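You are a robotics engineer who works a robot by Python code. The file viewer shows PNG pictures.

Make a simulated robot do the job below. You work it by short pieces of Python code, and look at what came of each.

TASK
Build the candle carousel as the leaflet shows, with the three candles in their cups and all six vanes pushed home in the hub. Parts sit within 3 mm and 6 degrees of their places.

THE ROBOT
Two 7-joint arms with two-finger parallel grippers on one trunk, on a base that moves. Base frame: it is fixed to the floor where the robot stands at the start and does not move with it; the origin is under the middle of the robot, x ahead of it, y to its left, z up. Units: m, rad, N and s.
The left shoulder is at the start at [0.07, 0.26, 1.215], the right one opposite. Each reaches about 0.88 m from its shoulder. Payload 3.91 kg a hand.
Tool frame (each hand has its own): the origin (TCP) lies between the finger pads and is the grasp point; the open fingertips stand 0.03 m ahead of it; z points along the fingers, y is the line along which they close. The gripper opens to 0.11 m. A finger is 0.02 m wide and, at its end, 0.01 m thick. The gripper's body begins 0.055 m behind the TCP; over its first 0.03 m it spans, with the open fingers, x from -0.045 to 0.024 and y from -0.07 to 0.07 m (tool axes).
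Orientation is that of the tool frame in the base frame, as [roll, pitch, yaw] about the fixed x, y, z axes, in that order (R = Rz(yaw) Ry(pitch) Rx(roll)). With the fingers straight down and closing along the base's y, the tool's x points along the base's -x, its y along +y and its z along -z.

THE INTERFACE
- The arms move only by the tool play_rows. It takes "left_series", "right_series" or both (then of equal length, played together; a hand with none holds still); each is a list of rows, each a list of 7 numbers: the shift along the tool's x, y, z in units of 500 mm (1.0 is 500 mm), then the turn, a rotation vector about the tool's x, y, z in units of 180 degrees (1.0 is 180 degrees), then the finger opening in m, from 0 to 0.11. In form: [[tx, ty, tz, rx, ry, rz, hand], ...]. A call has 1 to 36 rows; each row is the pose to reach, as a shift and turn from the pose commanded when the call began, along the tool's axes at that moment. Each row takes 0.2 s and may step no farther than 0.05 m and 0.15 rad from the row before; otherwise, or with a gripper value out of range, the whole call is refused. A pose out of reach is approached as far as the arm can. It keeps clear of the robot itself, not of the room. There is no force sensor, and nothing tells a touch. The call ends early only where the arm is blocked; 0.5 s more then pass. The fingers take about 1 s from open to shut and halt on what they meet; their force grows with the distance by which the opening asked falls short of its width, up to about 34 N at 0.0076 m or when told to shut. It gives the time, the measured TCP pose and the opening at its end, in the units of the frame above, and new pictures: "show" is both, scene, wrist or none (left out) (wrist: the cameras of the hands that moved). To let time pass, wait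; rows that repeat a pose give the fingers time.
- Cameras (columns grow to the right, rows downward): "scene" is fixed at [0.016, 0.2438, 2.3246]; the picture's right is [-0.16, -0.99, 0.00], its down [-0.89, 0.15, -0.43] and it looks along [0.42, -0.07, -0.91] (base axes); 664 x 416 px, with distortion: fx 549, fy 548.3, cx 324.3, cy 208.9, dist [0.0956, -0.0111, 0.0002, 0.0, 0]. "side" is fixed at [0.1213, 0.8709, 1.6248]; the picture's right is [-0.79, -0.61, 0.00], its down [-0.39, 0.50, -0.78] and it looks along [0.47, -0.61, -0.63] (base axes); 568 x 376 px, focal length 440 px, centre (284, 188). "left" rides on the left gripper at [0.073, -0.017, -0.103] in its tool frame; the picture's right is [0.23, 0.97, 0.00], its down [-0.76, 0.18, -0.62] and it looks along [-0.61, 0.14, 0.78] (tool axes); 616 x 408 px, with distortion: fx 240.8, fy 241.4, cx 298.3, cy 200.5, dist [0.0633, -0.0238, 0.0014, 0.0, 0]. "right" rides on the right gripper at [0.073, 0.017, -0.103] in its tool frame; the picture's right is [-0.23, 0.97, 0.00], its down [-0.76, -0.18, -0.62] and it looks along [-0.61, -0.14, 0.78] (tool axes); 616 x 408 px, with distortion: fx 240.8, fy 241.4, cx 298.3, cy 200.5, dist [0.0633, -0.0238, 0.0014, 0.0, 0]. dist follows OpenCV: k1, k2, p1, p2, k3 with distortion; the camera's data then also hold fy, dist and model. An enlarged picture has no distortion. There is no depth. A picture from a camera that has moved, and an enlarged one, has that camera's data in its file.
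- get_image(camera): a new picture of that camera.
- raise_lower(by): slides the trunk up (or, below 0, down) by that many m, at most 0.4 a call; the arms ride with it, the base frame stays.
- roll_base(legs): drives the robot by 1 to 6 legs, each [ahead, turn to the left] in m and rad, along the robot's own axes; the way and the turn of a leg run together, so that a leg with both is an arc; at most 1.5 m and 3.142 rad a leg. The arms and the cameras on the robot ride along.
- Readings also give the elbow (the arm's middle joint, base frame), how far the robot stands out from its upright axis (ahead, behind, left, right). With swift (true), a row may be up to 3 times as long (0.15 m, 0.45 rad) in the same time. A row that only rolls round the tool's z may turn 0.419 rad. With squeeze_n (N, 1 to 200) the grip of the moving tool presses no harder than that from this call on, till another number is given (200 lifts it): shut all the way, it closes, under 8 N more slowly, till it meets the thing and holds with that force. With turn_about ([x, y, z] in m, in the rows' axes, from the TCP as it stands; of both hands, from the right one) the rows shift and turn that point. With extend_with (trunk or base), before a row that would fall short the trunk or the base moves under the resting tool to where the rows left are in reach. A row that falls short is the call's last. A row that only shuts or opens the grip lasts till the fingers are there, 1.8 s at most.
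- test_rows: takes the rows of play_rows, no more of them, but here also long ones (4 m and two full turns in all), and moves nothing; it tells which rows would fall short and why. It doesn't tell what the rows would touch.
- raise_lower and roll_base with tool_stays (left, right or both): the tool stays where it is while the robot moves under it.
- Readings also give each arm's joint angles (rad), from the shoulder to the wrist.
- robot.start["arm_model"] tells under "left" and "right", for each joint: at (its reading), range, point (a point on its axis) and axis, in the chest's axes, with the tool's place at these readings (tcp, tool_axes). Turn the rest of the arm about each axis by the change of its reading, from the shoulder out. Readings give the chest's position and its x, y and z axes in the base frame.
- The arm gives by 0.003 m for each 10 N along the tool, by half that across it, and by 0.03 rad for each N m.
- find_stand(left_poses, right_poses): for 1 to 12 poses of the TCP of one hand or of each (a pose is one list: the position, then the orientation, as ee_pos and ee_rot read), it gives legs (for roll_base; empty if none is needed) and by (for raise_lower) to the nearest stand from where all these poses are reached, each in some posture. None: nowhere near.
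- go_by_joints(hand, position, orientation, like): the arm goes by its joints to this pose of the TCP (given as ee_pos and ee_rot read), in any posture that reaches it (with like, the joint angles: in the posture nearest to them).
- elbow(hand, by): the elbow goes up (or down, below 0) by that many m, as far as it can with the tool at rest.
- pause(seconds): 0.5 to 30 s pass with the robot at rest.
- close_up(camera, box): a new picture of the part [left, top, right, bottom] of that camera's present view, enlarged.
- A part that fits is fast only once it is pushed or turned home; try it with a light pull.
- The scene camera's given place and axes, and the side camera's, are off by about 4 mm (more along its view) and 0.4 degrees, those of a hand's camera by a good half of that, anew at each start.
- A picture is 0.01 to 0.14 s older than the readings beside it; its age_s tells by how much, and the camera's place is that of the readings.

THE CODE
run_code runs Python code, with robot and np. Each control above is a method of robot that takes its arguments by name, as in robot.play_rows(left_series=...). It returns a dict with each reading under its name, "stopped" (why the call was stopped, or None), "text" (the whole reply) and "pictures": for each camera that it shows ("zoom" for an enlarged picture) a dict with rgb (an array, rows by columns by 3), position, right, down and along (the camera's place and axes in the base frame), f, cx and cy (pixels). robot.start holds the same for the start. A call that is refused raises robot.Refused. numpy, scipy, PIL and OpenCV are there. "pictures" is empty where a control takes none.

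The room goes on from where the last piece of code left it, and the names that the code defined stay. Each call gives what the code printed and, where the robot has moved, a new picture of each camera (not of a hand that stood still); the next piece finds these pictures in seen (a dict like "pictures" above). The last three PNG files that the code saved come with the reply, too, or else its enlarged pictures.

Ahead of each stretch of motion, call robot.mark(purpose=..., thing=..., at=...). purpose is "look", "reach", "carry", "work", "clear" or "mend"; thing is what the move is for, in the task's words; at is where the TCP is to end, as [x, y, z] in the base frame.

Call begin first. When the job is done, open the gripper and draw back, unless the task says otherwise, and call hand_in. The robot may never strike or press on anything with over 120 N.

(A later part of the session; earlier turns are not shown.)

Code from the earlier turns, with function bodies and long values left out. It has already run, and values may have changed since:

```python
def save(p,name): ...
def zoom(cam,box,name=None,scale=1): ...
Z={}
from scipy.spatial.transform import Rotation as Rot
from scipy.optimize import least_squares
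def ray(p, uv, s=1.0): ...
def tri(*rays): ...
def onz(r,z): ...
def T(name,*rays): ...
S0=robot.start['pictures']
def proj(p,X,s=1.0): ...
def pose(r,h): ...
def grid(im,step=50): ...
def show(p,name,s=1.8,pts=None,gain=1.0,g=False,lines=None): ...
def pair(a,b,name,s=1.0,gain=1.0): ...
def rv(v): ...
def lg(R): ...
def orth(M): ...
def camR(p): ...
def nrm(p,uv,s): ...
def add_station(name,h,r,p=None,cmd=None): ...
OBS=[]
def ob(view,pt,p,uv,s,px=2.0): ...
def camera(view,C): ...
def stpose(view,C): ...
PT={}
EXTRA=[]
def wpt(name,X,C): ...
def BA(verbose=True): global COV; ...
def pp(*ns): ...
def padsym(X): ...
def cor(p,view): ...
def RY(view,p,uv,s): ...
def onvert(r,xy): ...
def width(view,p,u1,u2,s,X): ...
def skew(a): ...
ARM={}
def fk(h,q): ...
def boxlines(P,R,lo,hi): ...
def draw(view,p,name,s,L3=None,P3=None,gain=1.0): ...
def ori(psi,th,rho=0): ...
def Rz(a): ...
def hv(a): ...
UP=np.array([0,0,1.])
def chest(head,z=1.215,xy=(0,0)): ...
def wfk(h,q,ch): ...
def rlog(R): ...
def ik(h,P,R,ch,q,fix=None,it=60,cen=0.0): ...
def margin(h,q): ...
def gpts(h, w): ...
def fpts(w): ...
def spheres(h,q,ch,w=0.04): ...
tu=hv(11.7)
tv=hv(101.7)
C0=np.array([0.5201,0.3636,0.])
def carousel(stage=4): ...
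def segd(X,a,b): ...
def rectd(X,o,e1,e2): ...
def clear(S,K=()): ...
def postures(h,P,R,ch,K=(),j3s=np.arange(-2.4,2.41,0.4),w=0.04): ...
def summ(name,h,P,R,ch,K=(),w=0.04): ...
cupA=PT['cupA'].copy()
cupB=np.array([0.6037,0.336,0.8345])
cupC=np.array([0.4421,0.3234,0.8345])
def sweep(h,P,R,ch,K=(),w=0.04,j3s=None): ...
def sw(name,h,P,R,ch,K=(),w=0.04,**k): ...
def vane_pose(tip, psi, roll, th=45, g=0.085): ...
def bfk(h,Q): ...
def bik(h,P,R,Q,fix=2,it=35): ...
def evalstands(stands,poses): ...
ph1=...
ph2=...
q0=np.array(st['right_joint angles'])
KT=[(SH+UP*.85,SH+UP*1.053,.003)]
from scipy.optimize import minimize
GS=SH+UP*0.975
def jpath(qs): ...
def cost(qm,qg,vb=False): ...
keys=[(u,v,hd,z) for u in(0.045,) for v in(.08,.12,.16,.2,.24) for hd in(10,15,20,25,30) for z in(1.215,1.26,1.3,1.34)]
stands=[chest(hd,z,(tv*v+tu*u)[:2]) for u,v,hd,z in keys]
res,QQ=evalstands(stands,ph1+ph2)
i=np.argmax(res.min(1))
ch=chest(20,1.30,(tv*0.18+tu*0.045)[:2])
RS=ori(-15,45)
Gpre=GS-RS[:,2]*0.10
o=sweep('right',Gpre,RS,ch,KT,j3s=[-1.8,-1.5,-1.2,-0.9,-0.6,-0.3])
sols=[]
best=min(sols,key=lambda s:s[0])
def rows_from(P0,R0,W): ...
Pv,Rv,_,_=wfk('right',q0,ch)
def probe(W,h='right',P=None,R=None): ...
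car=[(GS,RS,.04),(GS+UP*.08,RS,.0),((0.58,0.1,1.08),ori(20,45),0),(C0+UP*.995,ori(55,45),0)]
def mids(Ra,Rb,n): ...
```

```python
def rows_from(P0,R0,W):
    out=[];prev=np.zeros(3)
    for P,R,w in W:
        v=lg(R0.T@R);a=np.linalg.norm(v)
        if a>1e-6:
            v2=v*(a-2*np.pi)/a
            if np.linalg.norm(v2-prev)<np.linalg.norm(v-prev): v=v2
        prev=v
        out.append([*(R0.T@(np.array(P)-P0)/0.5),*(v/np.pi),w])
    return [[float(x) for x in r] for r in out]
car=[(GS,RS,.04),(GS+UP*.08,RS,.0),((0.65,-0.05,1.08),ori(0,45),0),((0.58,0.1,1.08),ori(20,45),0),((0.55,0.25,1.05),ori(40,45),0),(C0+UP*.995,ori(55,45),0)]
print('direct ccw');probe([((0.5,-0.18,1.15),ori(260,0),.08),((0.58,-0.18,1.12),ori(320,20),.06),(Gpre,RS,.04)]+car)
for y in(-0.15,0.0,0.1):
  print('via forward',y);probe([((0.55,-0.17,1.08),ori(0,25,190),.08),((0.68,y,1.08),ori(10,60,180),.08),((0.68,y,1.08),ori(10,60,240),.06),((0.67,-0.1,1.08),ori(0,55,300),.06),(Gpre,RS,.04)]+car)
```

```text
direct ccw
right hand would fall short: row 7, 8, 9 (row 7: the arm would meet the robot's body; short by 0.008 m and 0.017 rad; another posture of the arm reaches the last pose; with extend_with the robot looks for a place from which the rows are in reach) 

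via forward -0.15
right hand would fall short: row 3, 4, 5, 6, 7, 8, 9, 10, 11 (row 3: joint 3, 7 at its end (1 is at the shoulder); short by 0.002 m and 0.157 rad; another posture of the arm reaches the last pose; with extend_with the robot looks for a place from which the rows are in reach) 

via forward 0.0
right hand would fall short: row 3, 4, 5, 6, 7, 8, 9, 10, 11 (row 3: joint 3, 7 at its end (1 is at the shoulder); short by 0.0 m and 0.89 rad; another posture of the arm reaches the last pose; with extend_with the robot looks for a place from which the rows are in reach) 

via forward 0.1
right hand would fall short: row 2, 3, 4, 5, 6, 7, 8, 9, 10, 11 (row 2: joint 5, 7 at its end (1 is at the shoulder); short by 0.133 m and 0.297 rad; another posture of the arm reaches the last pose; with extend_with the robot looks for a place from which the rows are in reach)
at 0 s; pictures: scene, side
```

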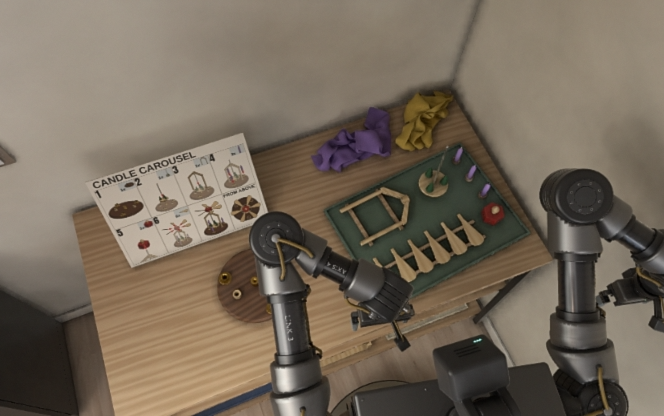

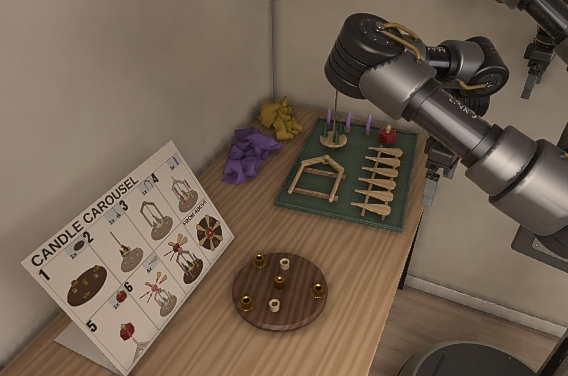

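```python
m=ARM['right']
def dense_opt(qg,nk,sub,init,wq=0.05,vb=True):
    def build(x):
        K=np.vstack([q0,x.reshape(-1,7),qg]);t=np.linspace(0,1,sub+1)[:-1]
        return np.vstack([K[i]+t[:,None]*(K[i+1]-K[i]) for i in range(len(K)-1)]+[K[-1:]])
    def f(x):
        Q=build(x);p,r,pts,_=bfk('right',Q);p=p@ch[1].T+ch[0];W=pts@ch[1].T+ch[0]
        dr=Rot.from_matrix(r[1:]@r[:-1].transpose(0,2,1)).as_rotvec()
        return np.r_[np.diff(p,axis=0).ravel(),0.12*dr.ravel(),wq*np.diff(Q,axis=0).ravel(),np.maximum(0,1.04-p[:,2]),np.maximum(0,0.07-segd(p,KT[0][0],KT[0][1]))*2,np.maximum(0,0.98-W[:,3:,2]).ravel(),np.maximum(0,0.12-(W[:,3:]@tv+0.593)).ravel()]
    x0=np.array([[np.interp(t,np.linspace(0,1,len(init)),np.array(init)[:,j]) for j in range(7)] for t in np.linspace(0,1,nk+2)[1:-1]])
    lo=np.tile(m['lo']+.12,nk);hi=np.tile(m['hi']-.12,nk)
    s=least_squares(f,np.clip(x0.ravel(),lo+1e-3,hi-1e-3),bounds=(lo,hi),max_nfev=60)
    Q=build(s.x);p,r,pts,_=bfk('right',Q);p=p@ch[1].T+ch[0]
    L=np.linalg.norm(np.diff(p,axis=0),axis=1).sum();A=np.linalg.norm(Rot.from_matrix(r[1:]@r[:-1].transpose(0,2,1)).as_rotvec(),axis=1).sum()
    print(nk,'cost %.4f L %.2f A %.2f'%(s.cost*len(Q),L,A),'dev',[round(float(segd(p[i*sub:(i+1)*sub+1],p[i*sub],p[(i+1)*sub]).max()),2) for i in range(nk+1)])
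    if vb:
        for q in Q[::sub]:
            P,R,pts,_=wfk('right',q,ch);print('  ',q.round(2),P.round(2),'z',R[:,2].round(2),'x',R[:,0].round(2),'elb',pts[3].round(2))
    return Q
qg=o[3][1]
init=[q0,[1.3,0.1,0.9,1.6,1.0,-1.0,0.8],[0.7,0.5,0,1.4,0,-1.2,0],qg]
Qd=dense_opt(qg,9,2,init)
Q3=dense_opt(qg,3,8,Qd)
Q2=dense_opt(qg,2,10,Qd)
```

```text
9 cost 0.5214 L 0.42 A 6.29 dev [0.0, 0.01, 0.01, 0.01, 0.01, 0.01, 0.01, 0.02, 0.01, 0.01]
   [ 2.07 -0.02  1.43  2.49  1.24  0.4   2.13] [ 0.42 -0.17  1.17] z [ 0. -0. -1.] x [-0.94 -0.34 -0.  ] elb [0.48 0.06 1.49]
   [ 1.74 -0.16  1.38  2.09  1.31  0.88  2.27] [ 0.43 -0.18  1.18] z [-0.6  -0.22 -0.77] x [-0.59 -0.54  0.61] elb [0.5  0.12 1.37]
   [ 1.38 -0.22  1.29  1.82  1.35  1.25  2.16] [ 0.44 -0.18  1.2 ] z [-0.87 -0.46 -0.17] x [ 0.08 -0.47  0.88] elb [0.49 0.14 1.24]
   [ 0.94 -0.16  1.01  1.65  1.35  1.49  1.8 ] [ 0.46 -0.18  1.21] z [-0.75 -0.43  0.5 ] x [ 0.65 -0.33  0.69] elb [0.45 0.1  1.09]
   [0.49 0.1  0.59 1.52 1.35 1.55 1.29] [ 0.5  -0.18  1.21] z [-0.44 -0.1   0.89] x [ 0.86 -0.33  0.38] elb [ 0.37 -0.02  0.98]
   [0.14 0.55 0.12 1.43 1.35 1.39 0.69] [ 0.54 -0.17  1.19] z [-0.09  0.34  0.94] x [ 0.87 -0.44  0.24] elb [ 0.3  -0.2   0.99]
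   [-0.13  1.08 -0.35  1.46  1.31  1.03  0.14] [ 0.58 -0.17  1.17] z [0.26 0.69 0.68] x [ 0.82 -0.53  0.23] elb [ 0.28 -0.34  1.11]
   [-0.24  1.56 -0.7   1.64  1.13  0.61 -0.26] [ 0.61 -0.17  1.13] z [0.54 0.82 0.19] x [ 0.76 -0.57  0.31] elb [ 0.31 -0.38  1.27]
   [-0.02  1.81 -0.86  1.88  0.59  0.18 -0.55] [ 0.64 -0.17  1.1 ] z [ 0.7   0.65 -0.3 ] x [ 0.7  -0.56  0.44] elb [ 0.31 -0.38  1.37]
   [ 0.63  1.68 -0.98  2.04 -0.36 -0.36 -0.68] [ 0.66 -0.17  1.07] z [ 0.74  0.24 -0.63] x [ 0.66 -0.44  0.6 ] elb [ 0.3  -0.39  1.32]
   [ 0.85  1.38 -0.9   2.01 -1.19 -0.84 -0.57] [ 0.67 -0.19  1.05] z [ 0.68 -0.18 -0.71] x [ 0.68 -0.18  0.71] elb [ 0.37 -0.35  1.25]
3 cost 0.6626 L 0.66 A 6.21 dev [0.06, 0.07, 0.04, 0.03]
   [ 2.07 -0.02  1.43  2.49  1.24  0.4   2.13] [ 0.42 -0.17  1.17] z [ 0. -0. -1.] x [-0.94 -0.34 -0.  ] elb [0.48 0.06 1.49]
   [ 1.08 -0.28  1.07  1.88  1.1   1.46  2.03] [ 0.42 -0.16  1.24] z [-0.87 -0.42  0.27] x [ 0.32 -0.05  0.94] elb [0.45 0.15 1.14]
   [ 0.05  0.54  0.7   1.6  -0.59  1.63 -0.21] [ 0.5  -0.19  1.22] z [-0.31  0.46  0.84] x [0.95 0.11 0.29] elb [ 0.27 -0.22  0.99]
   [-0.45  1.37  0.82  1.71 -1.18  0.52 -0.76] [ 0.61 -0.17  1.16] z [ 0.33  0.76 -0.56] x [ 0.94 -0.31  0.14] elb [ 0.29 -0.39  1.24]
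   [ 0.85  1.38 -0.9   2.01 -1.19 -0.84 -0.57] [ 0.67 -0.19  1.05] z [ 0.68 -0.18 -0.71] x [ 0.68 -0.18  0.71] elb [ 0.37 -0.35  1.25]
2 cost 0.7544 L 0.80 A 6.08 dev [0.09, 0.07, 0.05]
   [ 2.07 -0.02  1.43  2.49  1.24  0.4   2.13] [ 0.42 -0.17  1.17] z [ 0. -0. -1.] x [-0.94 -0.34 -0.  ] elb [0.48 0.06 1.49]
   [ 0.74 -0.21  0.55  2.04  1.35  1.57  2.01] [ 0.38 -0.09  1.26] z [-0.87 -0.27  0.42] x [0.37 0.22 0.9 ] elb [0.39 0.12 1.04]
   [-0.33  1.75  0.07  1.5  -0.15  1.66 -0.6 ] [ 0.56 -0.14  1.25] z [-0.4   0.9  -0.15] x [0.89 0.43 0.18] elb [ 0.34 -0.37  1.35]
   [ 0.85  1.38 -0.9   2.01 -1.19 -0.84 -0.57] [ 0.67 -0.19  1.05] z [ 0.68 -0.18 -0.71] x [ 0.68 -0.18  0.71] elb [ 0.37 -0.35  1.25]
at 0 s; pictures: none, as the robot has not moved
```

```python
robot.mark(purpose='reach',thing='shaft with the tree disc',at=[0.739,-0.206,0.975])
r=robot.raise_lower(by=0.085);print(r['text'])
r=robot.roll_base(legs=[[0,1.52],[0.187,0],[0,-1.172]]);print(r['text'])
```

```text
time: 1.6
left_ee_pos: [0.309, 0.0656, 1.1279]
left_ee_rot: [-3.141, -0.002, 3.141]
left_width: 0.1098
left_joint angles: [1.955, 0.115, -1.562, 2.442, -1.304, 0.283, -2.344]
left_elbow: [0.4207, 0.2714, 1.4403]
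right_ee_pos: [0.2626, -0.4775, 1.1652]
right_ee_rot: [-3.139, 0.001, -3.14]
right_width: 0.1101
right_joint angles: [2.072, -0.021, 1.433, 2.489, 1.234, 0.405, 2.135]
right_elbow: [0.4006, -0.2849, 1.487]
trunk travel left (down, up): [-0.81, 0.13]
robot x, y, heading: [-0.0025, -0.0016, 0.001]
stands out: [0.505, 0.284, 0.343, 0.547]
chest position: [0.0005, -0.0002, 1.2983]
chest axes: [[1.0, 0.0, -0.0006], [0.0, 1.0, 0.0002], [0.0006, -0.0002, 1.0]]
time: 9.6
left_ee_pos: [0.2924, 0.3389, 1.1281]
left_ee_rot: [3.141, -0.001, -2.849]
left_width: 0.1098
left_joint angles: [1.957, 0.113, -1.562, 2.442, -1.304, 0.284, -2.342]
left_elbow: [0.3417, 0.5692, 1.443]
right_ee_pos: [0.4054, -0.1939, 1.1656]
right_ee_rot: [-3.141, 0.0, -2.846]
right_width: 0.1101
right_joint angles: [2.073, -0.019, 1.431, 2.489, 1.234, 0.407, 2.135]
right_elbow: [0.4806, 0.0301, 1.4874]
trunk travel left (down, up): [-0.809, 0.131]
robot x, y, heading: [0.0155, 0.1857, 0.29]
stands out: [0.504, 0.284, 0.342, 0.547]
chest position: [0.0163, 0.1856, 1.2996]
chest axes: [[0.9573, 0.2892, 0.0], [-0.2892, 0.9573, 0.0005], [0.0001, -0.0005, 1.0]]
at 10 s; pictures: scene, right, left, side
```

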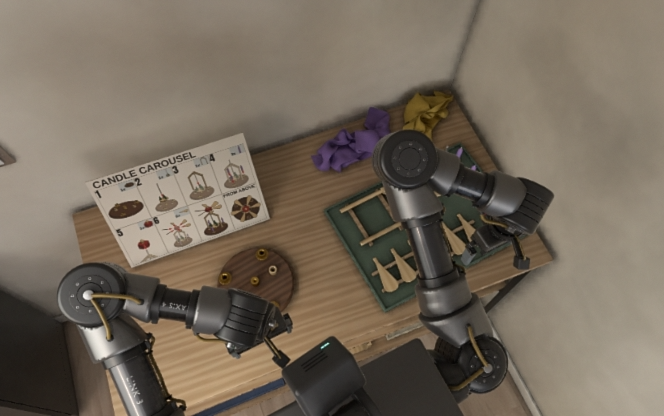

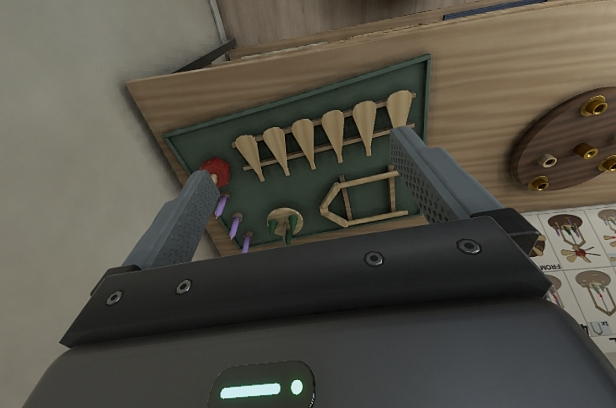

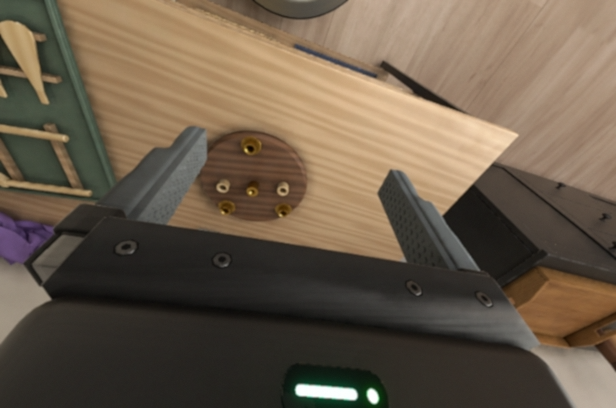

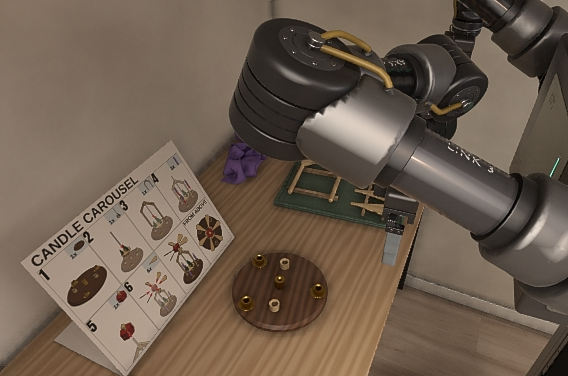

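```python
last=r
add_station('L1','left',r,seen['left']);add_station('R1','right',r,seen['right'])
Z['L1b']=zoom('left',[200,128,312,224],'a.png',1.8)
Z['s_base2']=zoom('scene',[205,242,316,312],'b.png',1.6)
Z['R1b']=zoom('right',[505,80,616,205],'c.png',1.8)
```

```text
at 10 s; pictures: a.png, b.png, c.png
```

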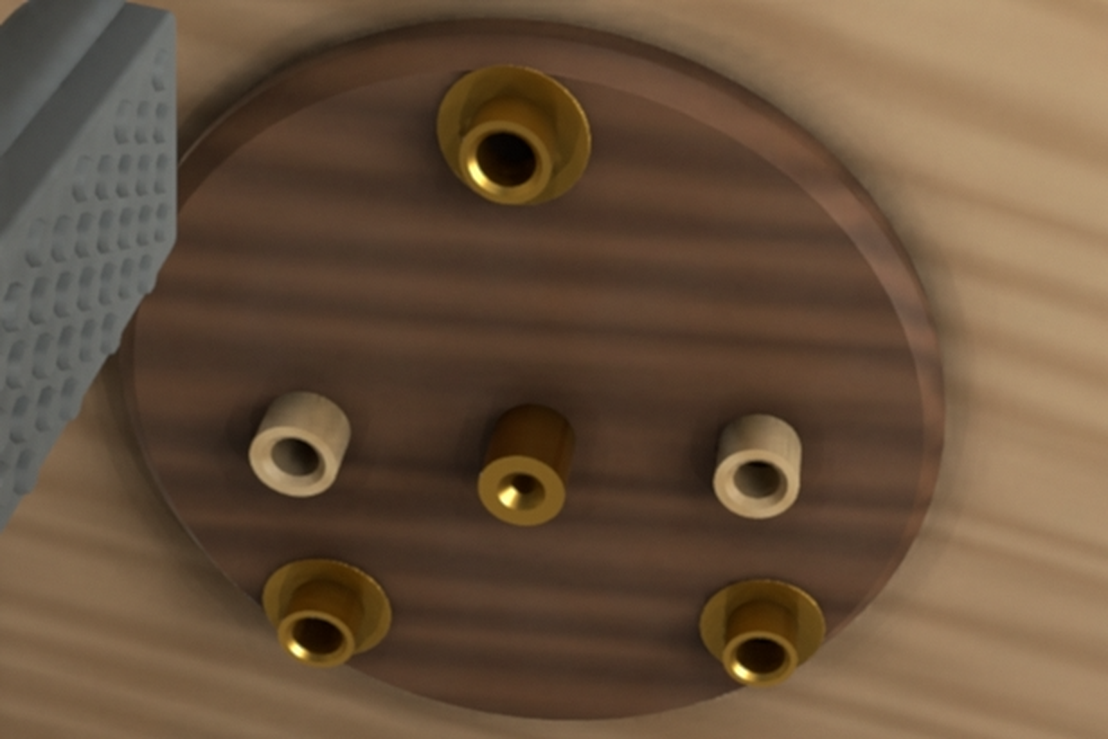

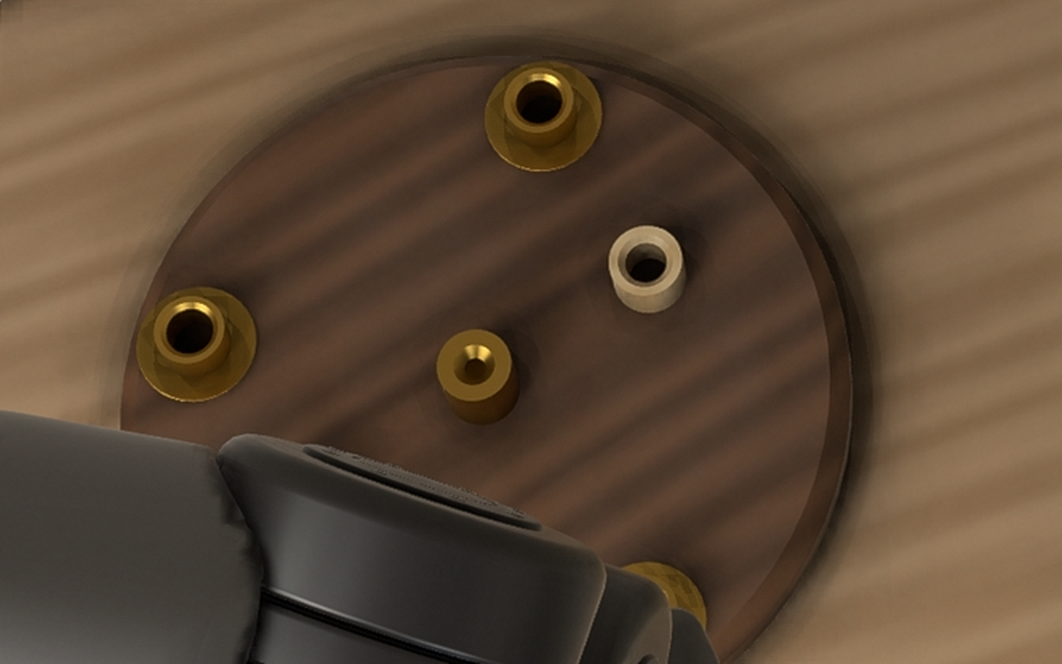

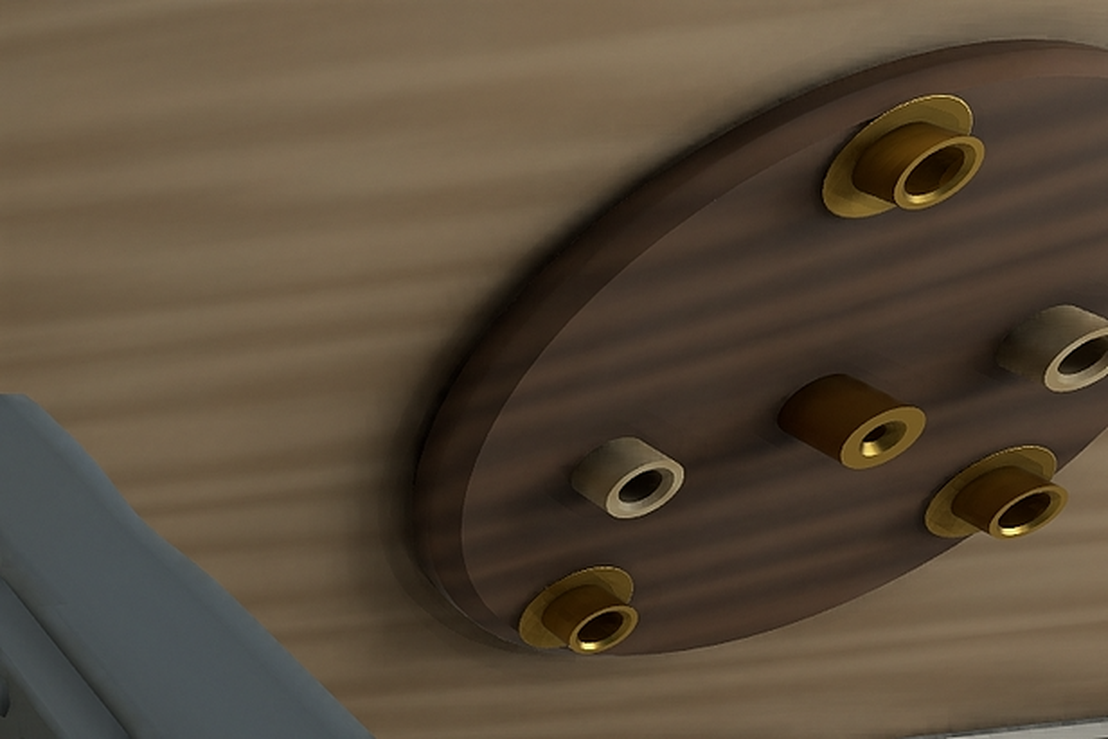

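```python
Z['R1v']=zoom('right',[230,85,420,190],'a.png',1.8)
Z['R1c']=zoom('right',[190,150,320,260],'b.png',1.8)
Z['R1a']=zoom('right',[310,160,420,235],'c.png',1.8)
```

```text
at 10 s; pictures: a.png, b.png, c.png
```

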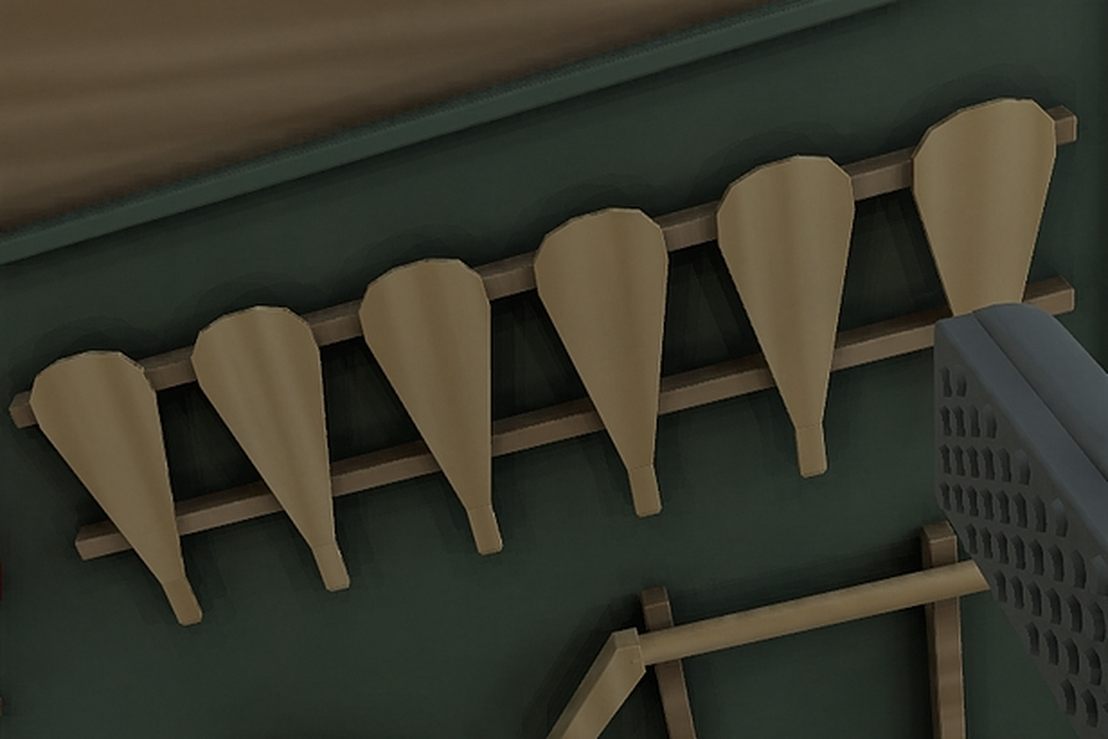

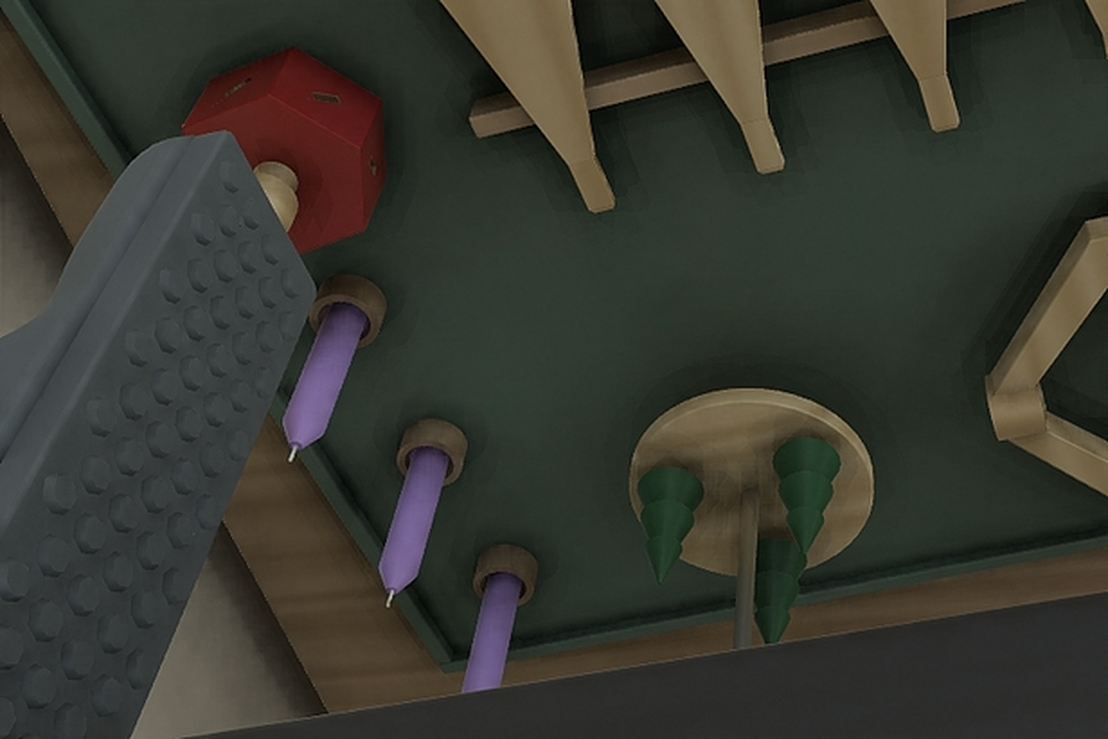

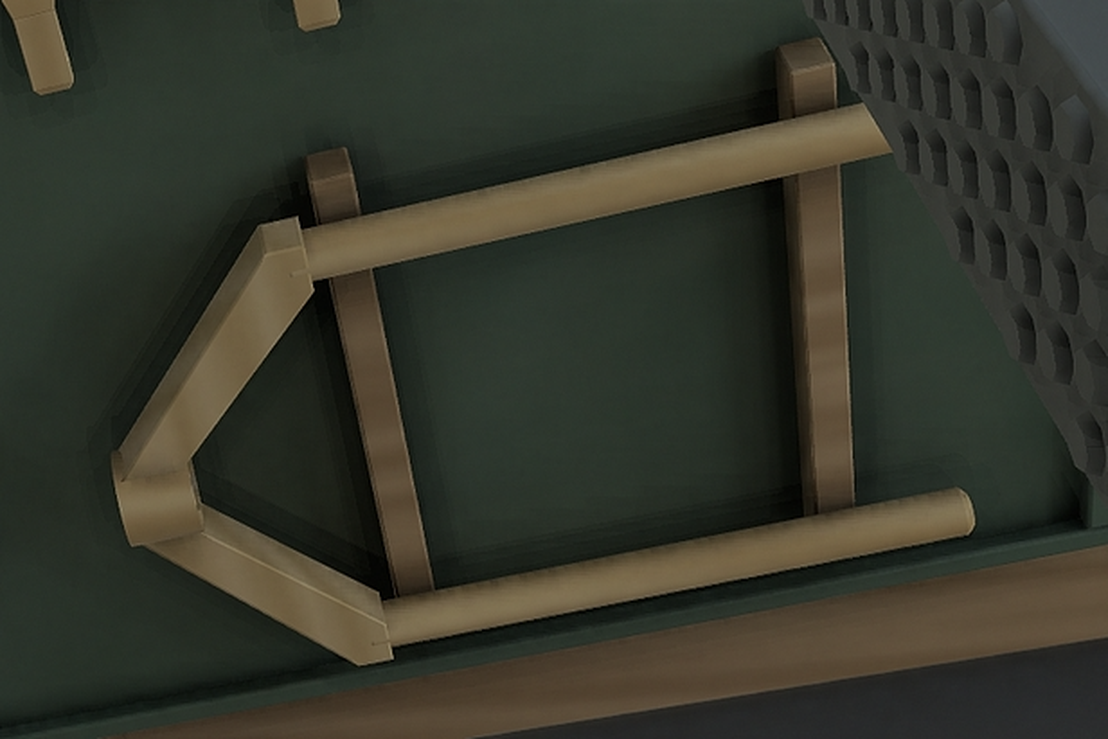

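```python
for n,q in dict(cupC=(506,162),sockR=(295,461),bear=(522,490),sockL=(756,483),cupB=(317,639),cupA=(759,658)).items(): ob('L1',n,Z['L1b'],q,1.8,1.5)
for n,q in dict(cupB=(539,103),sockR=(646,261),bear=(475,366),cupA=(190,329)).items(): ob('scene',n,Z['s_base2'],q,1.6,1.5)
for n,q in dict(cupC=(939,172),sockR=(645,490),bear=(883,437),cupB=(604,630),cupA=(1028,511)).items(): ob('R1',n,Z['R1b'],q,1.8,2)
ob('side','cupB',Z['d_base'],(371,119),1.8);ob('side','cupC',Z['d_base'],(770,319),1.8)
for n,q in dict(V1=(191,624),V2=(339,590),V3=(490,554),V4=(650,515),V5=(815,476)).items(): ob('R1',n,Z['R1v'],q,1.8)
for n,q in dict(c3=(296,447),c2=(392,593),tree2=(660,586),tree3=(806,555)).items(): ob('R1',n,Z['R1c'],q,1.8,2.5)
for n,q in dict(legF=(972,512),roofF=(361,666),roofN=(265,253)).items(): ob('R1',n,Z['R1a'],q,1.8,3)
ob('scene','hubT1',Z['s_hub'],(663,477),1.6,3)
OBS.pop()
PT['cupB']=cupB.copy();PT['cupC']=cupC.copy()
EXTRA.append(lambda X:np.array([X['cupA'][2]-X['cupB'][2],X['cupC'][2]-X['cupB'][2]])/0.0002)
s=BA();pp(*[n for n in PT if 'pad' not in n],'Rpada')
def chest_of(r): return np.array(r['chest position']),orth(np.array(r['chest axes']).T)
ch=chest_of(last)
res,QQ=evalstands([ch],ph1+ph2);print(dict(zip([p[0] for p in ph1+ph2],res[0].round(2))))
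```

```text
rms 0.46407430582879006
scene [-1.2 -0.6  1.2  1.7 -3.  -1.6] +- [2.8 2.7 2.5 1.8 1.8 1.2]
side [ 2.4 -2.   0.5  4.   2.8  3.8] +- [2.1 2.2 2.6 1.8 1.7 1.5]
left [-1.1 -0.5  1.  -0.2  0.8  0.5] +- [0.3 1.  1.2 2.2 1.8 1.2]
right [ 0.9 -0.4  0.3  0.6 -1.5  1. ] +- [0.3 0.9 1.2 1.9 1.6 1.1]
V1 [ 0.6358 -0.2592  0.822 ] [1.2 1.  1.8]
V2 [ 0.6171 -0.2038  0.822 ] [1.1 0.9 1.8]
V3 [ 0.5979 -0.1493  0.822 ] [1.1 0.8 1.8]
V4 [ 0.5786 -0.0943  0.822 ] [1.  0.7 1.8]
V5 [ 0.5592 -0.0394  0.822 ] [1.  0.7 1.8]
V6 [0.5396 0.0164 0.8219] [1.  0.7 1.8]
bear [0.5201 0.364  0.8436] [1.  0.9 1.9]
bore [ 0.7039 -0.1037  0.8265] [1.4 1.1 2.2]
c1 [ 0.823  -0.3046  0.8844] [1.7 1.4 2.1]
c2 [ 0.7565 -0.3277  0.8844] [1.5 1.2 2. ]
c3 [ 0.6901 -0.3508  0.8844] [1.4 1.2 2. ]
cupA [0.5481 0.4471 0.8347] [1.2 1.1 2. ]
knob [ 0.6186 -0.3547  0.87  ] [1.5 1.9 2.4]
legF [0.7002 0.0872 0.8273] [1.3 0.8 1.9]
legN [0.5874 0.047  0.8272] [1.1 0.9 2. ]
rail1 [ 0.6194 -0.0883  0.8193] [1.2 1.1 2.2]
roofF [ 0.7572 -0.0544  0.832 ] [1.4 0.9 2.1]
roofN [ 0.6309 -0.0987  0.8316] [1.2 0.8 2. ]
sockL [0.4932 0.4175 0.8358] [1.  1.  1.9]
sockR [0.547  0.3104 0.8358] [1.1 0.9 1.9]
trayFL [0.7194 0.1358 0.8129] [1.4 1.  2.2]
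trayFR [ 0.8847 -0.3346  0.8129] [2.1 1.8 2.2]
trayNL [0.3793 0.0177 0.813 ] [1.3 1.2 2.2]
trayNR [ 0.5507 -0.4532  0.813 ] [2.  2.2 2.2]
tree1 [ 0.7673 -0.1961  0.8955] [1.6 1.4 2.3]
tree2 [ 0.7344 -0.2343  0.8956] [1.4 1.  2.1]
tree3 [ 0.7175 -0.187   0.8961] [1.4 1.  2. ]
cupB [0.6033 0.3363 0.8347] [1.2 0.9 1.9]
cupC [0.4415 0.3248 0.8347] [0.9 0.8 1.9]
Rpada [ 0.01  -0.055  0.027] [0.1 0.3 1.5]
{'shaftpk': np.float64(0.66), 'shaftpl': np.float64(0.56), 'archpk': np.float64(0.32), 'archpl': np.float64(0.57), 'c1': np.float64(0.55), 'c3': np.float64(0.58), 'cupA': np.float64(0.25), 'cupB': np.float64(0.56), 'cupC': np.float64(0.57), 'hubpk': np.float64(0.5), 'hubpl': np.float64(0.57), 'V1': np.float64(0.49), 'V6': np.float64(0.34), 'ins': np.float64(0.34), 'hold': np.float64(0.32)}
at 10 s; pictures: none, as the robot has not moved
```

```python
q0=np.array(last['right_joint angles'])
SH=np.array([0.7393,-0.2053,0]);GS=SH+UP*0.975
Gpre=GS-RS[:,2]*0.13
qg=sweep('right',Gpre,RS,ch,KT,j3s=[-1.1])[0][1];print(qg,Gpre)
def seg_opt(nk,init,sub=12):
    def build(x):
        K=np.vstack([q0,x.reshape(-1,7),qg]);t=np.linspace(0,1,sub+1)[:-1]
        return np.vstack([K[i]+t[:,None]*(K[i+1]-K[i]) for i in range(len(K)-1)]+[K[-1:]])
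    def f(x):
        Q=build(x);p,r,pts,_=bfk('right',Q);p=p@ch[1].T+ch[0];W=pts@ch[1].T+ch[0]
        dr=Rot.from_matrix(r[1:]@r[:-1].transpose(0,2,1)).as_rotvec();ex=[]
        for i in range(nk+1):
            s=p[i*sub:(i+1)*sub+1];ex+=[3*np.maximum(0,segd(s,s[0],s[-1])-0.16),3*np.maximum(0,min(s[0,2],s[-1,2])-0.03-s[:,2])]
        return np.r_[np.diff(p,axis=0).ravel(),0.12*dr.ravel(),0.05*np.diff(Q,axis=0).ravel(),np.maximum(0,1.06-p[:,2]),np.maximum(0,0.09-segd(p,KT[0][0],KT[0][1]))*2,np.maximum(0,0.98-W[:,3:,2]).ravel(),np.maximum(0,0.14-(W[:,3:]@tv+0.593)).ravel(),np.concatenate(ex)]
    lo=np.tile(m['lo']+.2,nk);hi=np.tile(m['hi']-.2,nk)
    s=least_squares(f,np.clip(np.ravel(init),lo+1e-3,hi-1e-3),bounds=(lo,hi),max_nfev=100)
    Q=build(s.x);p,r,pts,_=bfk('right',Q);p=p@ch[1].T+ch[0]
    L=np.linalg.norm(np.diff(p,axis=0),axis=1).sum();A=np.linalg.norm(Rot.from_matrix(r[1:]@r[:-1].transpose(0,2,1)).as_rotvec(),axis=1).sum()
    cl=[]
    for q in Q:
        P,R,_,_=wfk('right',q,ch);F=fpts(.11);cl.append(clear(np.r_[spheres('right',q,ch,.11),np.c_[P+F[:,:3]@R.T,F[:,3]]],KT))
    print(nk,'L %.2f A %.2f'%(L,A),'dev',[round(float(segd(p[i*sub:(i+1)*sub+1],p[i*sub],p[(i+1)*sub]).max()),2) for i in range(nk+1)],'zmin',p[:,2].min().round(3),{k:round(float(min(c[k] for c in cl)),3) for k in cl[0]})
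    for q in Q[::sub]:
        P,R,pts,_=wfk('right',q,ch);print('  ',q.round(2),P.round(2),'z',R[:,2].round(2),'x',R[:,0].round(2),'elb',pts[3].round(2))
    return Q[::sub]
K2=seg_opt(2,Q2[[10,20]])
K1=seg_opt(1,[[0.3,0.5,0.3,1.8,1.0,1.6,1.0]])
K1b=seg_opt(1,[[0.,0.2,0.3,2.0,0,1.6,0.5]])
```

```text
[ 1.1213  1.3124 -1.1     2.1003 -1.3937 -0.8309 -0.3759] [ 0.6505 -0.1815  1.0669]
2 L 0.89 A 5.67 dev [0.09, 0.07, 0.06] zmin 1.042 {'wall': 0.081, 'table': 0.148, 'leaf': 0.372, 'obj': 0.082}
   [ 2.07 -0.02  1.43  2.49  1.23  0.41  2.13] [ 0.41 -0.19  1.17] z [ 0. -0. -1.] x [-0.96 -0.29  0.  ] elb [0.48 0.03 1.49]
   [ 0.83 -0.2   0.4   2.22  1.27  1.6   2.  ] [ 0.34 -0.09  1.29] z [-0.97 -0.19  0.16] x [0.09 0.32 0.94] elb [0.42 0.1  1.07]
   [-0.02  1.73  0.12  1.8  -0.54  1.55 -0.65] [ 0.48 -0.11  1.31] z [-0.48  0.86 -0.19] x [0.84 0.51 0.17] elb [ 0.3  -0.39  1.36]
   [ 1.12  1.31 -1.1   2.1  -1.39 -0.83 -0.38] [ 0.65 -0.18  1.07] z [ 0.68 -0.18 -0.71] x [ 0.68 -0.18  0.71] elb [ 0.37 -0.35  1.26]
1 L 1.39 A 6.01 dev [0.2, 0.21] zmin 1.021 {'wall': 0.079, 'table': 0.151, 'leaf': 0.352, 'obj': 0.082}
   [ 2.07 -0.02  1.43  2.49  1.23  0.41  2.13] [ 0.41 -0.19  1.17] z [ 0. -0. -1.] x [-0.96 -0.29  0.  ] elb [0.48 0.03 1.49]
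   [-0.95  1.41  0.29  2.31  1.27  1.81 -0.29] [ 0.28 -0.12  1.25] z [-0.79  0.52  0.32] x [0.47 0.17 0.87] elb [ 0.24 -0.41  1.25]
   [ 1.12  1.31 -1.1   2.1  -1.39 -0.83 -0.38] [ 0.65 -0.18  1.07] z [ 0.68 -0.18 -0.71] x [ 0.68 -0.18  0.71] elb [ 0.37 -0.35  1.26]
1 L 1.57 A 7.22 dev [0.2, 0.19] zmin 1.036 {'wall': 0.107, 'table': 0.084, 'leaf': 0.226, 'obj': 0.082}
   [ 2.07 -0.02  1.43  2.49  1.23  0.41  2.13] [ 0.41 -0.19  1.17] z [ 0. -0. -1.] x [-0.96 -0.29  0.  ] elb [0.48 0.03 1.49]
   [ 0.25 -0.2  -0.41  1.56  1.19  1.49  0.84] [0.47 0.14 1.17] z [-0.09 -0.29  0.95] x [0.91 0.35 0.19] elb [0.25 0.08 0.95]
   [ 1.12  1.31 -1.1   2.1  -1.39 -0.83 -0.38] [ 0.65 -0.18  1.07] z [ 0.68 -0.18 -0.71] x [ 0.68 -0.18  0.71] elb [ 0.37 -0.35  1.26]
at 10 s; pictures: none, as the robot has not moved
```

```python
RS=ori(8,45);Gpre=GS-RS[:,2]*0.13
qg=sweep('right',Gpre,RS,ch,KT,j3s=[-1.4])[0][1]
K2=seg_opt(2,K2[1:3])
def eul(R): return [float(x) for x in Rot.from_matrix(R).as_euler('xyz')]
def fl(v): return [float(x) for x in v]
robot.mark(purpose='reach',thing='shaft with the tree disc',at=fl(GS))
for q in K2[1:]:
    P,R,_,_=wfk('right',q,ch)
    if q is K2[-1] or np.allclose(q,qg): P,R=Gpre,RS
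    r=robot.go_by_joints(hand='right',position=fl(P),orientation=eul(R),like=fl(q))
    print(r['time'],r['stopped'],r['right_joint angles'],r['right_ee_pos'],r['right_elbow'])
    if r['stopped'] or np.abs(np.array(r['right_joint angles'])-q).max()>0.9: print('differs');break
last=r;print(r['text'])
```

```text
2 L 0.71 A 5.47 dev [0.09, 0.06, 0.03] zmin 1.062 {'wall': 0.069, 'table': 0.118, 'leaf': 0.373, 'obj': 0.072}
   [ 2.07 -0.02  1.43  2.49  1.23  0.41  2.13] [ 0.41 -0.19  1.17] z [ 0. -0. -1.] x [-0.96 -0.29  0.  ] elb [0.48 0.03 1.49]
   [ 0.78 -0.2   0.64  2.08  1.27  1.64  1.85] [ 0.36 -0.11  1.27] z [-0.91 -0.09  0.4 ] x [0.39 0.04 0.92] elb [0.41 0.09 1.05]
   [-0.48  1.81  0.03  1.52 -0.12  1.81 -1.12] [ 0.51 -0.18  1.22] z [-0.53  0.84 -0.1 ] x [0.71 0.5  0.49] elb [ 0.33 -0.37  1.37]
   [ 1.23  1.6  -1.4   2.02 -0.69 -0.44 -1.19] [ 0.65 -0.22  1.07] z [ 0.7   0.1  -0.71] x [0.7  0.1  0.71] elb [ 0.29 -0.4   1.3 ]
Traceback (most recent call last):
  File "code30", line 11, in <module>
    r=robot.go_by_joints(hand='right',position=fl(P),orientation=eul(R),like=fl(q))
Refused: it found no way there; nothing moved
at 10 s; pictures: scene, side
```

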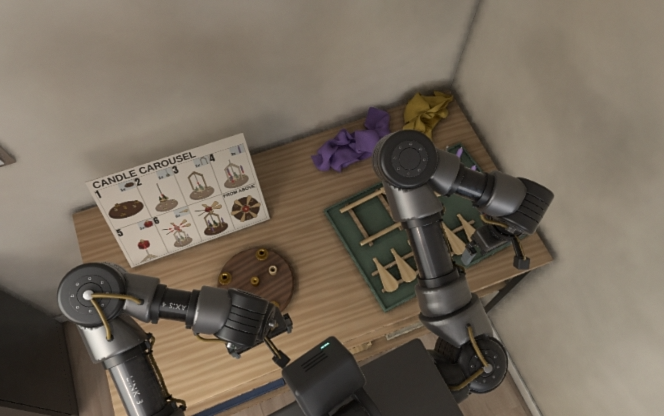

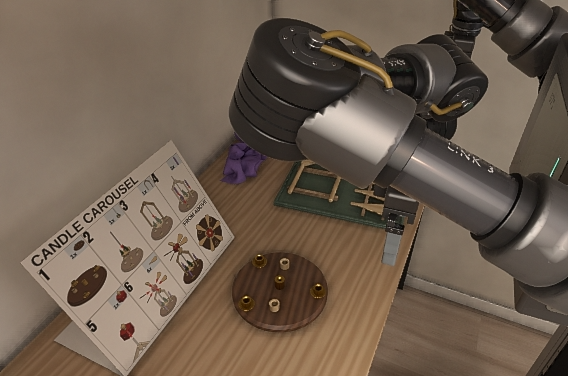

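```python
import inspect
LO=m['lo']+.25;HI=m['hi']-.25;LO[1]=0.12;HI[5]=1.35;LO[5]=-1.35;HI[3]=2.1
def seg_opt(nk,init,sub=12):
    def build(x):
        K=np.vstack([q0,x.reshape(-1,7),qg]);t=np.linspace(0,1,sub+1)[:-1]
        return np.vstack([K[i]+t[:,None]*(K[i+1]-K[i]) for i in range(len(K)-1)]+[K[-1:]])
    def f(x):
        Q=build(x);p,r,pts,_=bfk('right',Q);pc=p.copy();p=p@ch[1].T+ch[0];W=pts@ch[1].T+ch[0]
        dr=Rot.from_matrix(r[1:]@r[:-1].transpose(0,2,1)).as_rotvec();ex=[]
        for i in range(nk+1):
            s=p[i*sub:(i+1)*sub+1];ex+=[3*np.maximum(0,segd(s,s[0],s[-1])-0.14),3*np.maximum(0,min(s[0,2],s[-1,2])-0.02-s[:,2])]
        return np.r_[np.diff(p,axis=0).ravel(),0.12*dr.ravel(),0.05*np.diff(Q,axis=0).ravel(),np.maximum(0,1.06-p[:,2]),np.maximum(0,0.09-segd(p,KT[0][0],KT[0][1]))*2,np.maximum(0,0.98-W[:,3:,2]).ravel(),np.maximum(0,0.14-(W[:,3:]@tv+0.593)).ravel(),np.concatenate(ex)]
    lo=np.tile(LO,nk);hi=np.tile(HI,nk)
    s=least_squares(f,np.clip(np.ravel(init),lo+1e-3,hi-1e-3),bounds=(lo,hi),max_nfev=100)
    Q=build(s.x);p,r,pts,_=bfk('right',Q);p=p@ch[1].T+ch[0]
    L=np.linalg.norm(np.diff(p,axis=0),axis=1).sum();A=np.linalg.norm(Rot.from_matrix(r[1:]@r[:-1].transpose(0,2,1)).as_rotvec(),axis=1).sum()
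    cl=[]
    for q in Q:
        P,R,_,_=wfk('right',q,ch);F=fpts(.11);cl.append(clear(np.r_[spheres('right',q,ch,.11),np.c_[P+F[:,:3]@R.T,F[:,3]]],KT))
    print(nk,'L %.2f A %.2f'%(L,A),'dev',[round(float(segd(p[i*sub:(i+1)*sub+1],p[i*sub],p[(i+1)*sub]).max()),2) for i in range(nk+1)],'zmin',p[:,2].min().round(3),{k:round(float(min(c[k] for c in cl)),3) for k in cl[0]})
    for q in Q[::sub]:
        P,R,pts,_=wfk('right',q,ch);print('  ',q.round(2),P.round(2),'z',R[:,2].round(2),'x',R[:,0].round(2),'elb',pts[3].round(2))
    return Q[::sub]
Kold=K2.copy()
K2=seg_opt(2,K2[1:3])
# why was it refused? test the old joint path as rows
Pn,Rn=pose(last,'right')
W=[(*wfk('right',q0+(Kold[1]-q0)*t,ch)[:2],.11) for t in np.linspace(0,1,13)[1:]]
probe(W,P=Pn,R=Rn)
W=[(*wfk('right',a+(b-a)*t,ch)[:2],.11) for a,b in zip(K2[:-1],K2[1:]) for t in np.linspace(0,1,13)[1:]]
probe(W,P=Pn,R=Rn)
```

```text
2 L 0.82 A 5.86 dev [0.13, 0.08, 0.05] zmin 1.067 {'wall': 0.067, 'table': 0.1, 'leaf': 0.402, 'obj': 0.041}
   [ 2.07 -0.02  1.43  2.49  1.23  0.41  2.13] [ 0.41 -0.19  1.17] z [ 0. -0. -1.] x [-0.96 -0.29  0.  ] elb [0.48 0.03 1.49]
   [0.48 0.12 0.41 2.01 1.22 1.35 1.36] [ 0.39 -0.18  1.28] z [-0.76 -0.17  0.63] x [ 0.64 -0.    0.77] elb [ 0.36 -0.04  0.98]
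   [-0.45  1.67  0.08  1.56  0.15  1.35 -0.71] [ 0.58 -0.15  1.2 ] z [-0.1   0.99 -0.14] x [0.86 0.16 0.49] elb [ 0.31 -0.39  1.32]
   [ 1.23  1.6  -1.4   2.02 -0.69 -0.44 -1.19] [ 0.65 -0.22  1.07] z [ 0.7   0.1  -0.71] x [0.7  0.1  0.71] elb [ 0.29 -0.4   1.3 ]
every row is in reach 

every row is in reach
at 10 s; pictures: scene, side
```

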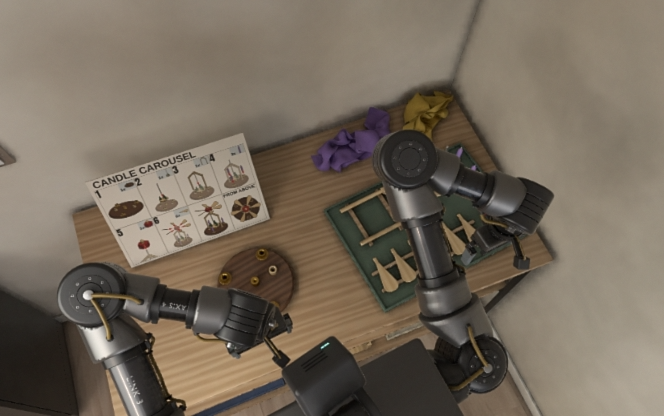

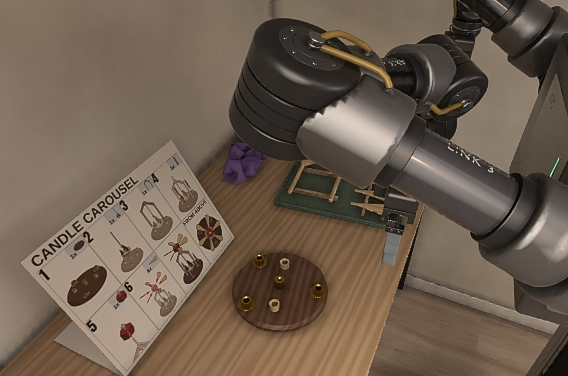

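```python
def dense2(nk,init,LO,HI,wr=0.2,wq=0.05):
    def build(x): return np.vstack([q0,x.reshape(-1,7),qg])
    def f(x):
        Q=build(x);p,r,pts,_=bfk('right',Q);p=p@ch[1].T+ch[0];W=pts@ch[1].T+ch[0]
        dr=Rot.from_matrix(r[1:]@r[:-1].transpose(0,2,1)).as_rotvec()
        return np.r_[1.5*np.diff(p,axis=0).ravel(),wr*dr.ravel(),wq*np.diff(Q,axis=0).ravel(),np.maximum(0,1.06-p[:,2]),np.maximum(0,0.14-segd(p,KT[0][0],KT[0][1]))[:-2]*2,np.maximum(0,1.0-W[:,3:,2]).ravel(),np.maximum(0,0.14-(W[:,3:]@tv+0.593)).ravel()]
    x0=np.array([[np.interp(t,np.linspace(0,1,len(init)),np.array(init)[:,j]) for j in range(7)] for t in np.linspace(0,1,nk+2)[1:-1]])
    lo=np.tile(LO,nk);hi=np.tile(HI,nk)
    s=least_squares(f,np.clip(x0.ravel(),lo+1e-3,hi-1e-3),bounds=(lo,hi),max_nfev=80)
    Q=build(s.x);p,r,pts,_=bfk('right',Q)
    print('L %.2f A %.2f'%(np.linalg.norm(np.diff(p,axis=0),axis=1).sum(),np.linalg.norm(Rot.from_matrix(r[1:]@r[:-1].transpose(0,2,1)).as_rotvec(),axis=1).sum()))
    return Q
LO2=m['lo']+.2;HI2=m['hi']-.2;LO2[1]=0.0;HI2[5]=1.6;HI2[3]=2.4
Qd=dense2(15,K2,LO2,HI2)
for q in Qd:
    P,R,pts,_=wfk('right',q,ch);F=fpts(.08);c=clear(np.r_[spheres('right',q,ch,.08),np.c_[P+F[:,:3]@R.T,F[:,3]]],KT)
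    print(q.round(2),P.round(2),'z',R[:,2].round(2),'elb',pts[3].round(2),round(min(c.values()),3))
Wd=[(*wfk('right',q,ch)[:2],.11) for q in Qd[1:]]
car=[(GS,RS,.04),(GS+UP*.08,RS,.0),((0.65,-0.05,1.08),ori(15,45),0),((0.58,0.1,1.08),ori(30,45),0),((0.55,0.25,1.05),ori(45,45),0),(C0+UP*.995,ori(60,45),0),(cupB+UP*.15,ori(100,42),0),(cupB+UP*.055,ori(120,42),0),(cupA+UP*.055,ori(124,42),0)]
probe(Wd+car,P=Pn,R=Rn)
```

```text
L 0.43 A 5.52
[ 2.07 -0.02  1.43  2.49  1.23  0.41  2.13] [ 0.41 -0.19  1.17] z [ 0. -0. -1.] elb [0.48 0.03 1.49] 0.262
[1.98 0.   1.46 2.21 1.27 0.76 2.3 ] [ 0.4  -0.21  1.18] z [-0.37  0.06 -0.93] elb [0.5  0.03 1.45] 0.226
[1.88 0.   1.53 2.   1.27 1.07 2.39] [ 0.4  -0.22  1.2 ] z [-0.7   0.01 -0.71] elb [0.51 0.03 1.42] 0.212
[1.75 0.01 1.57 1.85 1.27 1.34 2.38] [ 0.39 -0.23  1.21] z [-0.92 -0.06 -0.38] elb [0.52 0.03 1.37] 0.206
[1.53 0.   1.51 1.77 1.27 1.55 2.24] [ 0.39 -0.24  1.23] z [-0.99 -0.1   0.01] elb [0.53 0.04 1.29] 0.186
[1.12 0.   1.21 1.74 1.27 1.6  1.84] [ 0.4  -0.24  1.24] z [-0.91 -0.1   0.39] elb [0.5  0.03 1.15] 0.156
[0.72 0.08 0.88 1.71 1.27 1.6  1.4 ] [ 0.42 -0.24  1.25] z [-0.73  0.    0.68] elb [ 0.43 -0.02  1.03] 0.122
[0.4  0.27 0.61 1.66 1.27 1.6  0.99] [ 0.44 -0.23  1.25] z [-0.51  0.21  0.84] elb [ 0.35 -0.11  0.98] 0.105
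[0.14 0.53 0.38 1.59 1.27 1.6  0.59] [ 0.47 -0.21  1.23] z [-0.29  0.47  0.83] elb [ 0.29 -0.21  0.99] 0.128
[-0.05  0.79  0.16  1.52  1.26  1.54  0.21] [ 0.5  -0.21  1.21] z [-0.11  0.68  0.72] elb [ 0.25 -0.3   1.04] 0.115
[-0.22  1.1  -0.11  1.49  1.27  1.35 -0.17] [ 0.52 -0.2   1.19] z [0.06 0.83 0.56] elb [ 0.25 -0.37  1.12] 0.095
[-0.3   1.4  -0.42  1.52  1.27  1.08 -0.5 ] [ 0.55 -0.19  1.17] z [0.23 0.91 0.36] elb [ 0.27 -0.4   1.22] 0.072
[-0.11  1.65 -0.87  1.65  1.14  0.79 -0.79] [ 0.57 -0.19  1.14] z [0.41 0.9  0.1 ] elb [ 0.29 -0.4   1.3 ] 0.059
[ 0.19  1.78 -1.09  1.8   0.74  0.56 -1.05] [ 0.59 -0.2   1.13] z [ 0.56  0.81 -0.16] elb [ 0.27 -0.4   1.35] 0.07
[ 0.53  1.81 -1.19  1.93  0.24  0.28 -1.22] [ 0.61 -0.2   1.11] z [ 0.66  0.63 -0.4 ] elb [ 0.25 -0.41  1.36] 0.079
[ 0.89  1.75 -1.27  2.01 -0.25 -0.08 -1.27] [ 0.63 -0.21  1.09] z [ 0.71  0.39 -0.59] elb [ 0.25 -0.41  1.33] 0.077
[ 1.23  1.6  -1.4   2.02 -0.69 -0.44 -1.19] [ 0.65 -0.22  1.07] z [ 0.7   0.1  -0.71] elb [ 0.29 -0.4   1.3 ] 0.073
right hand would fall short: row 21, 22, 23, 24, 25 (row 21: joint 1, 2 at its end (1 is at the shoulder); short by 0.098 m and 0.175 rad; another posture of the arm reaches the last pose; with extend_with the robot looks for a place from which the rows are in reach)
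at 10 s; pictures: scene, side
```

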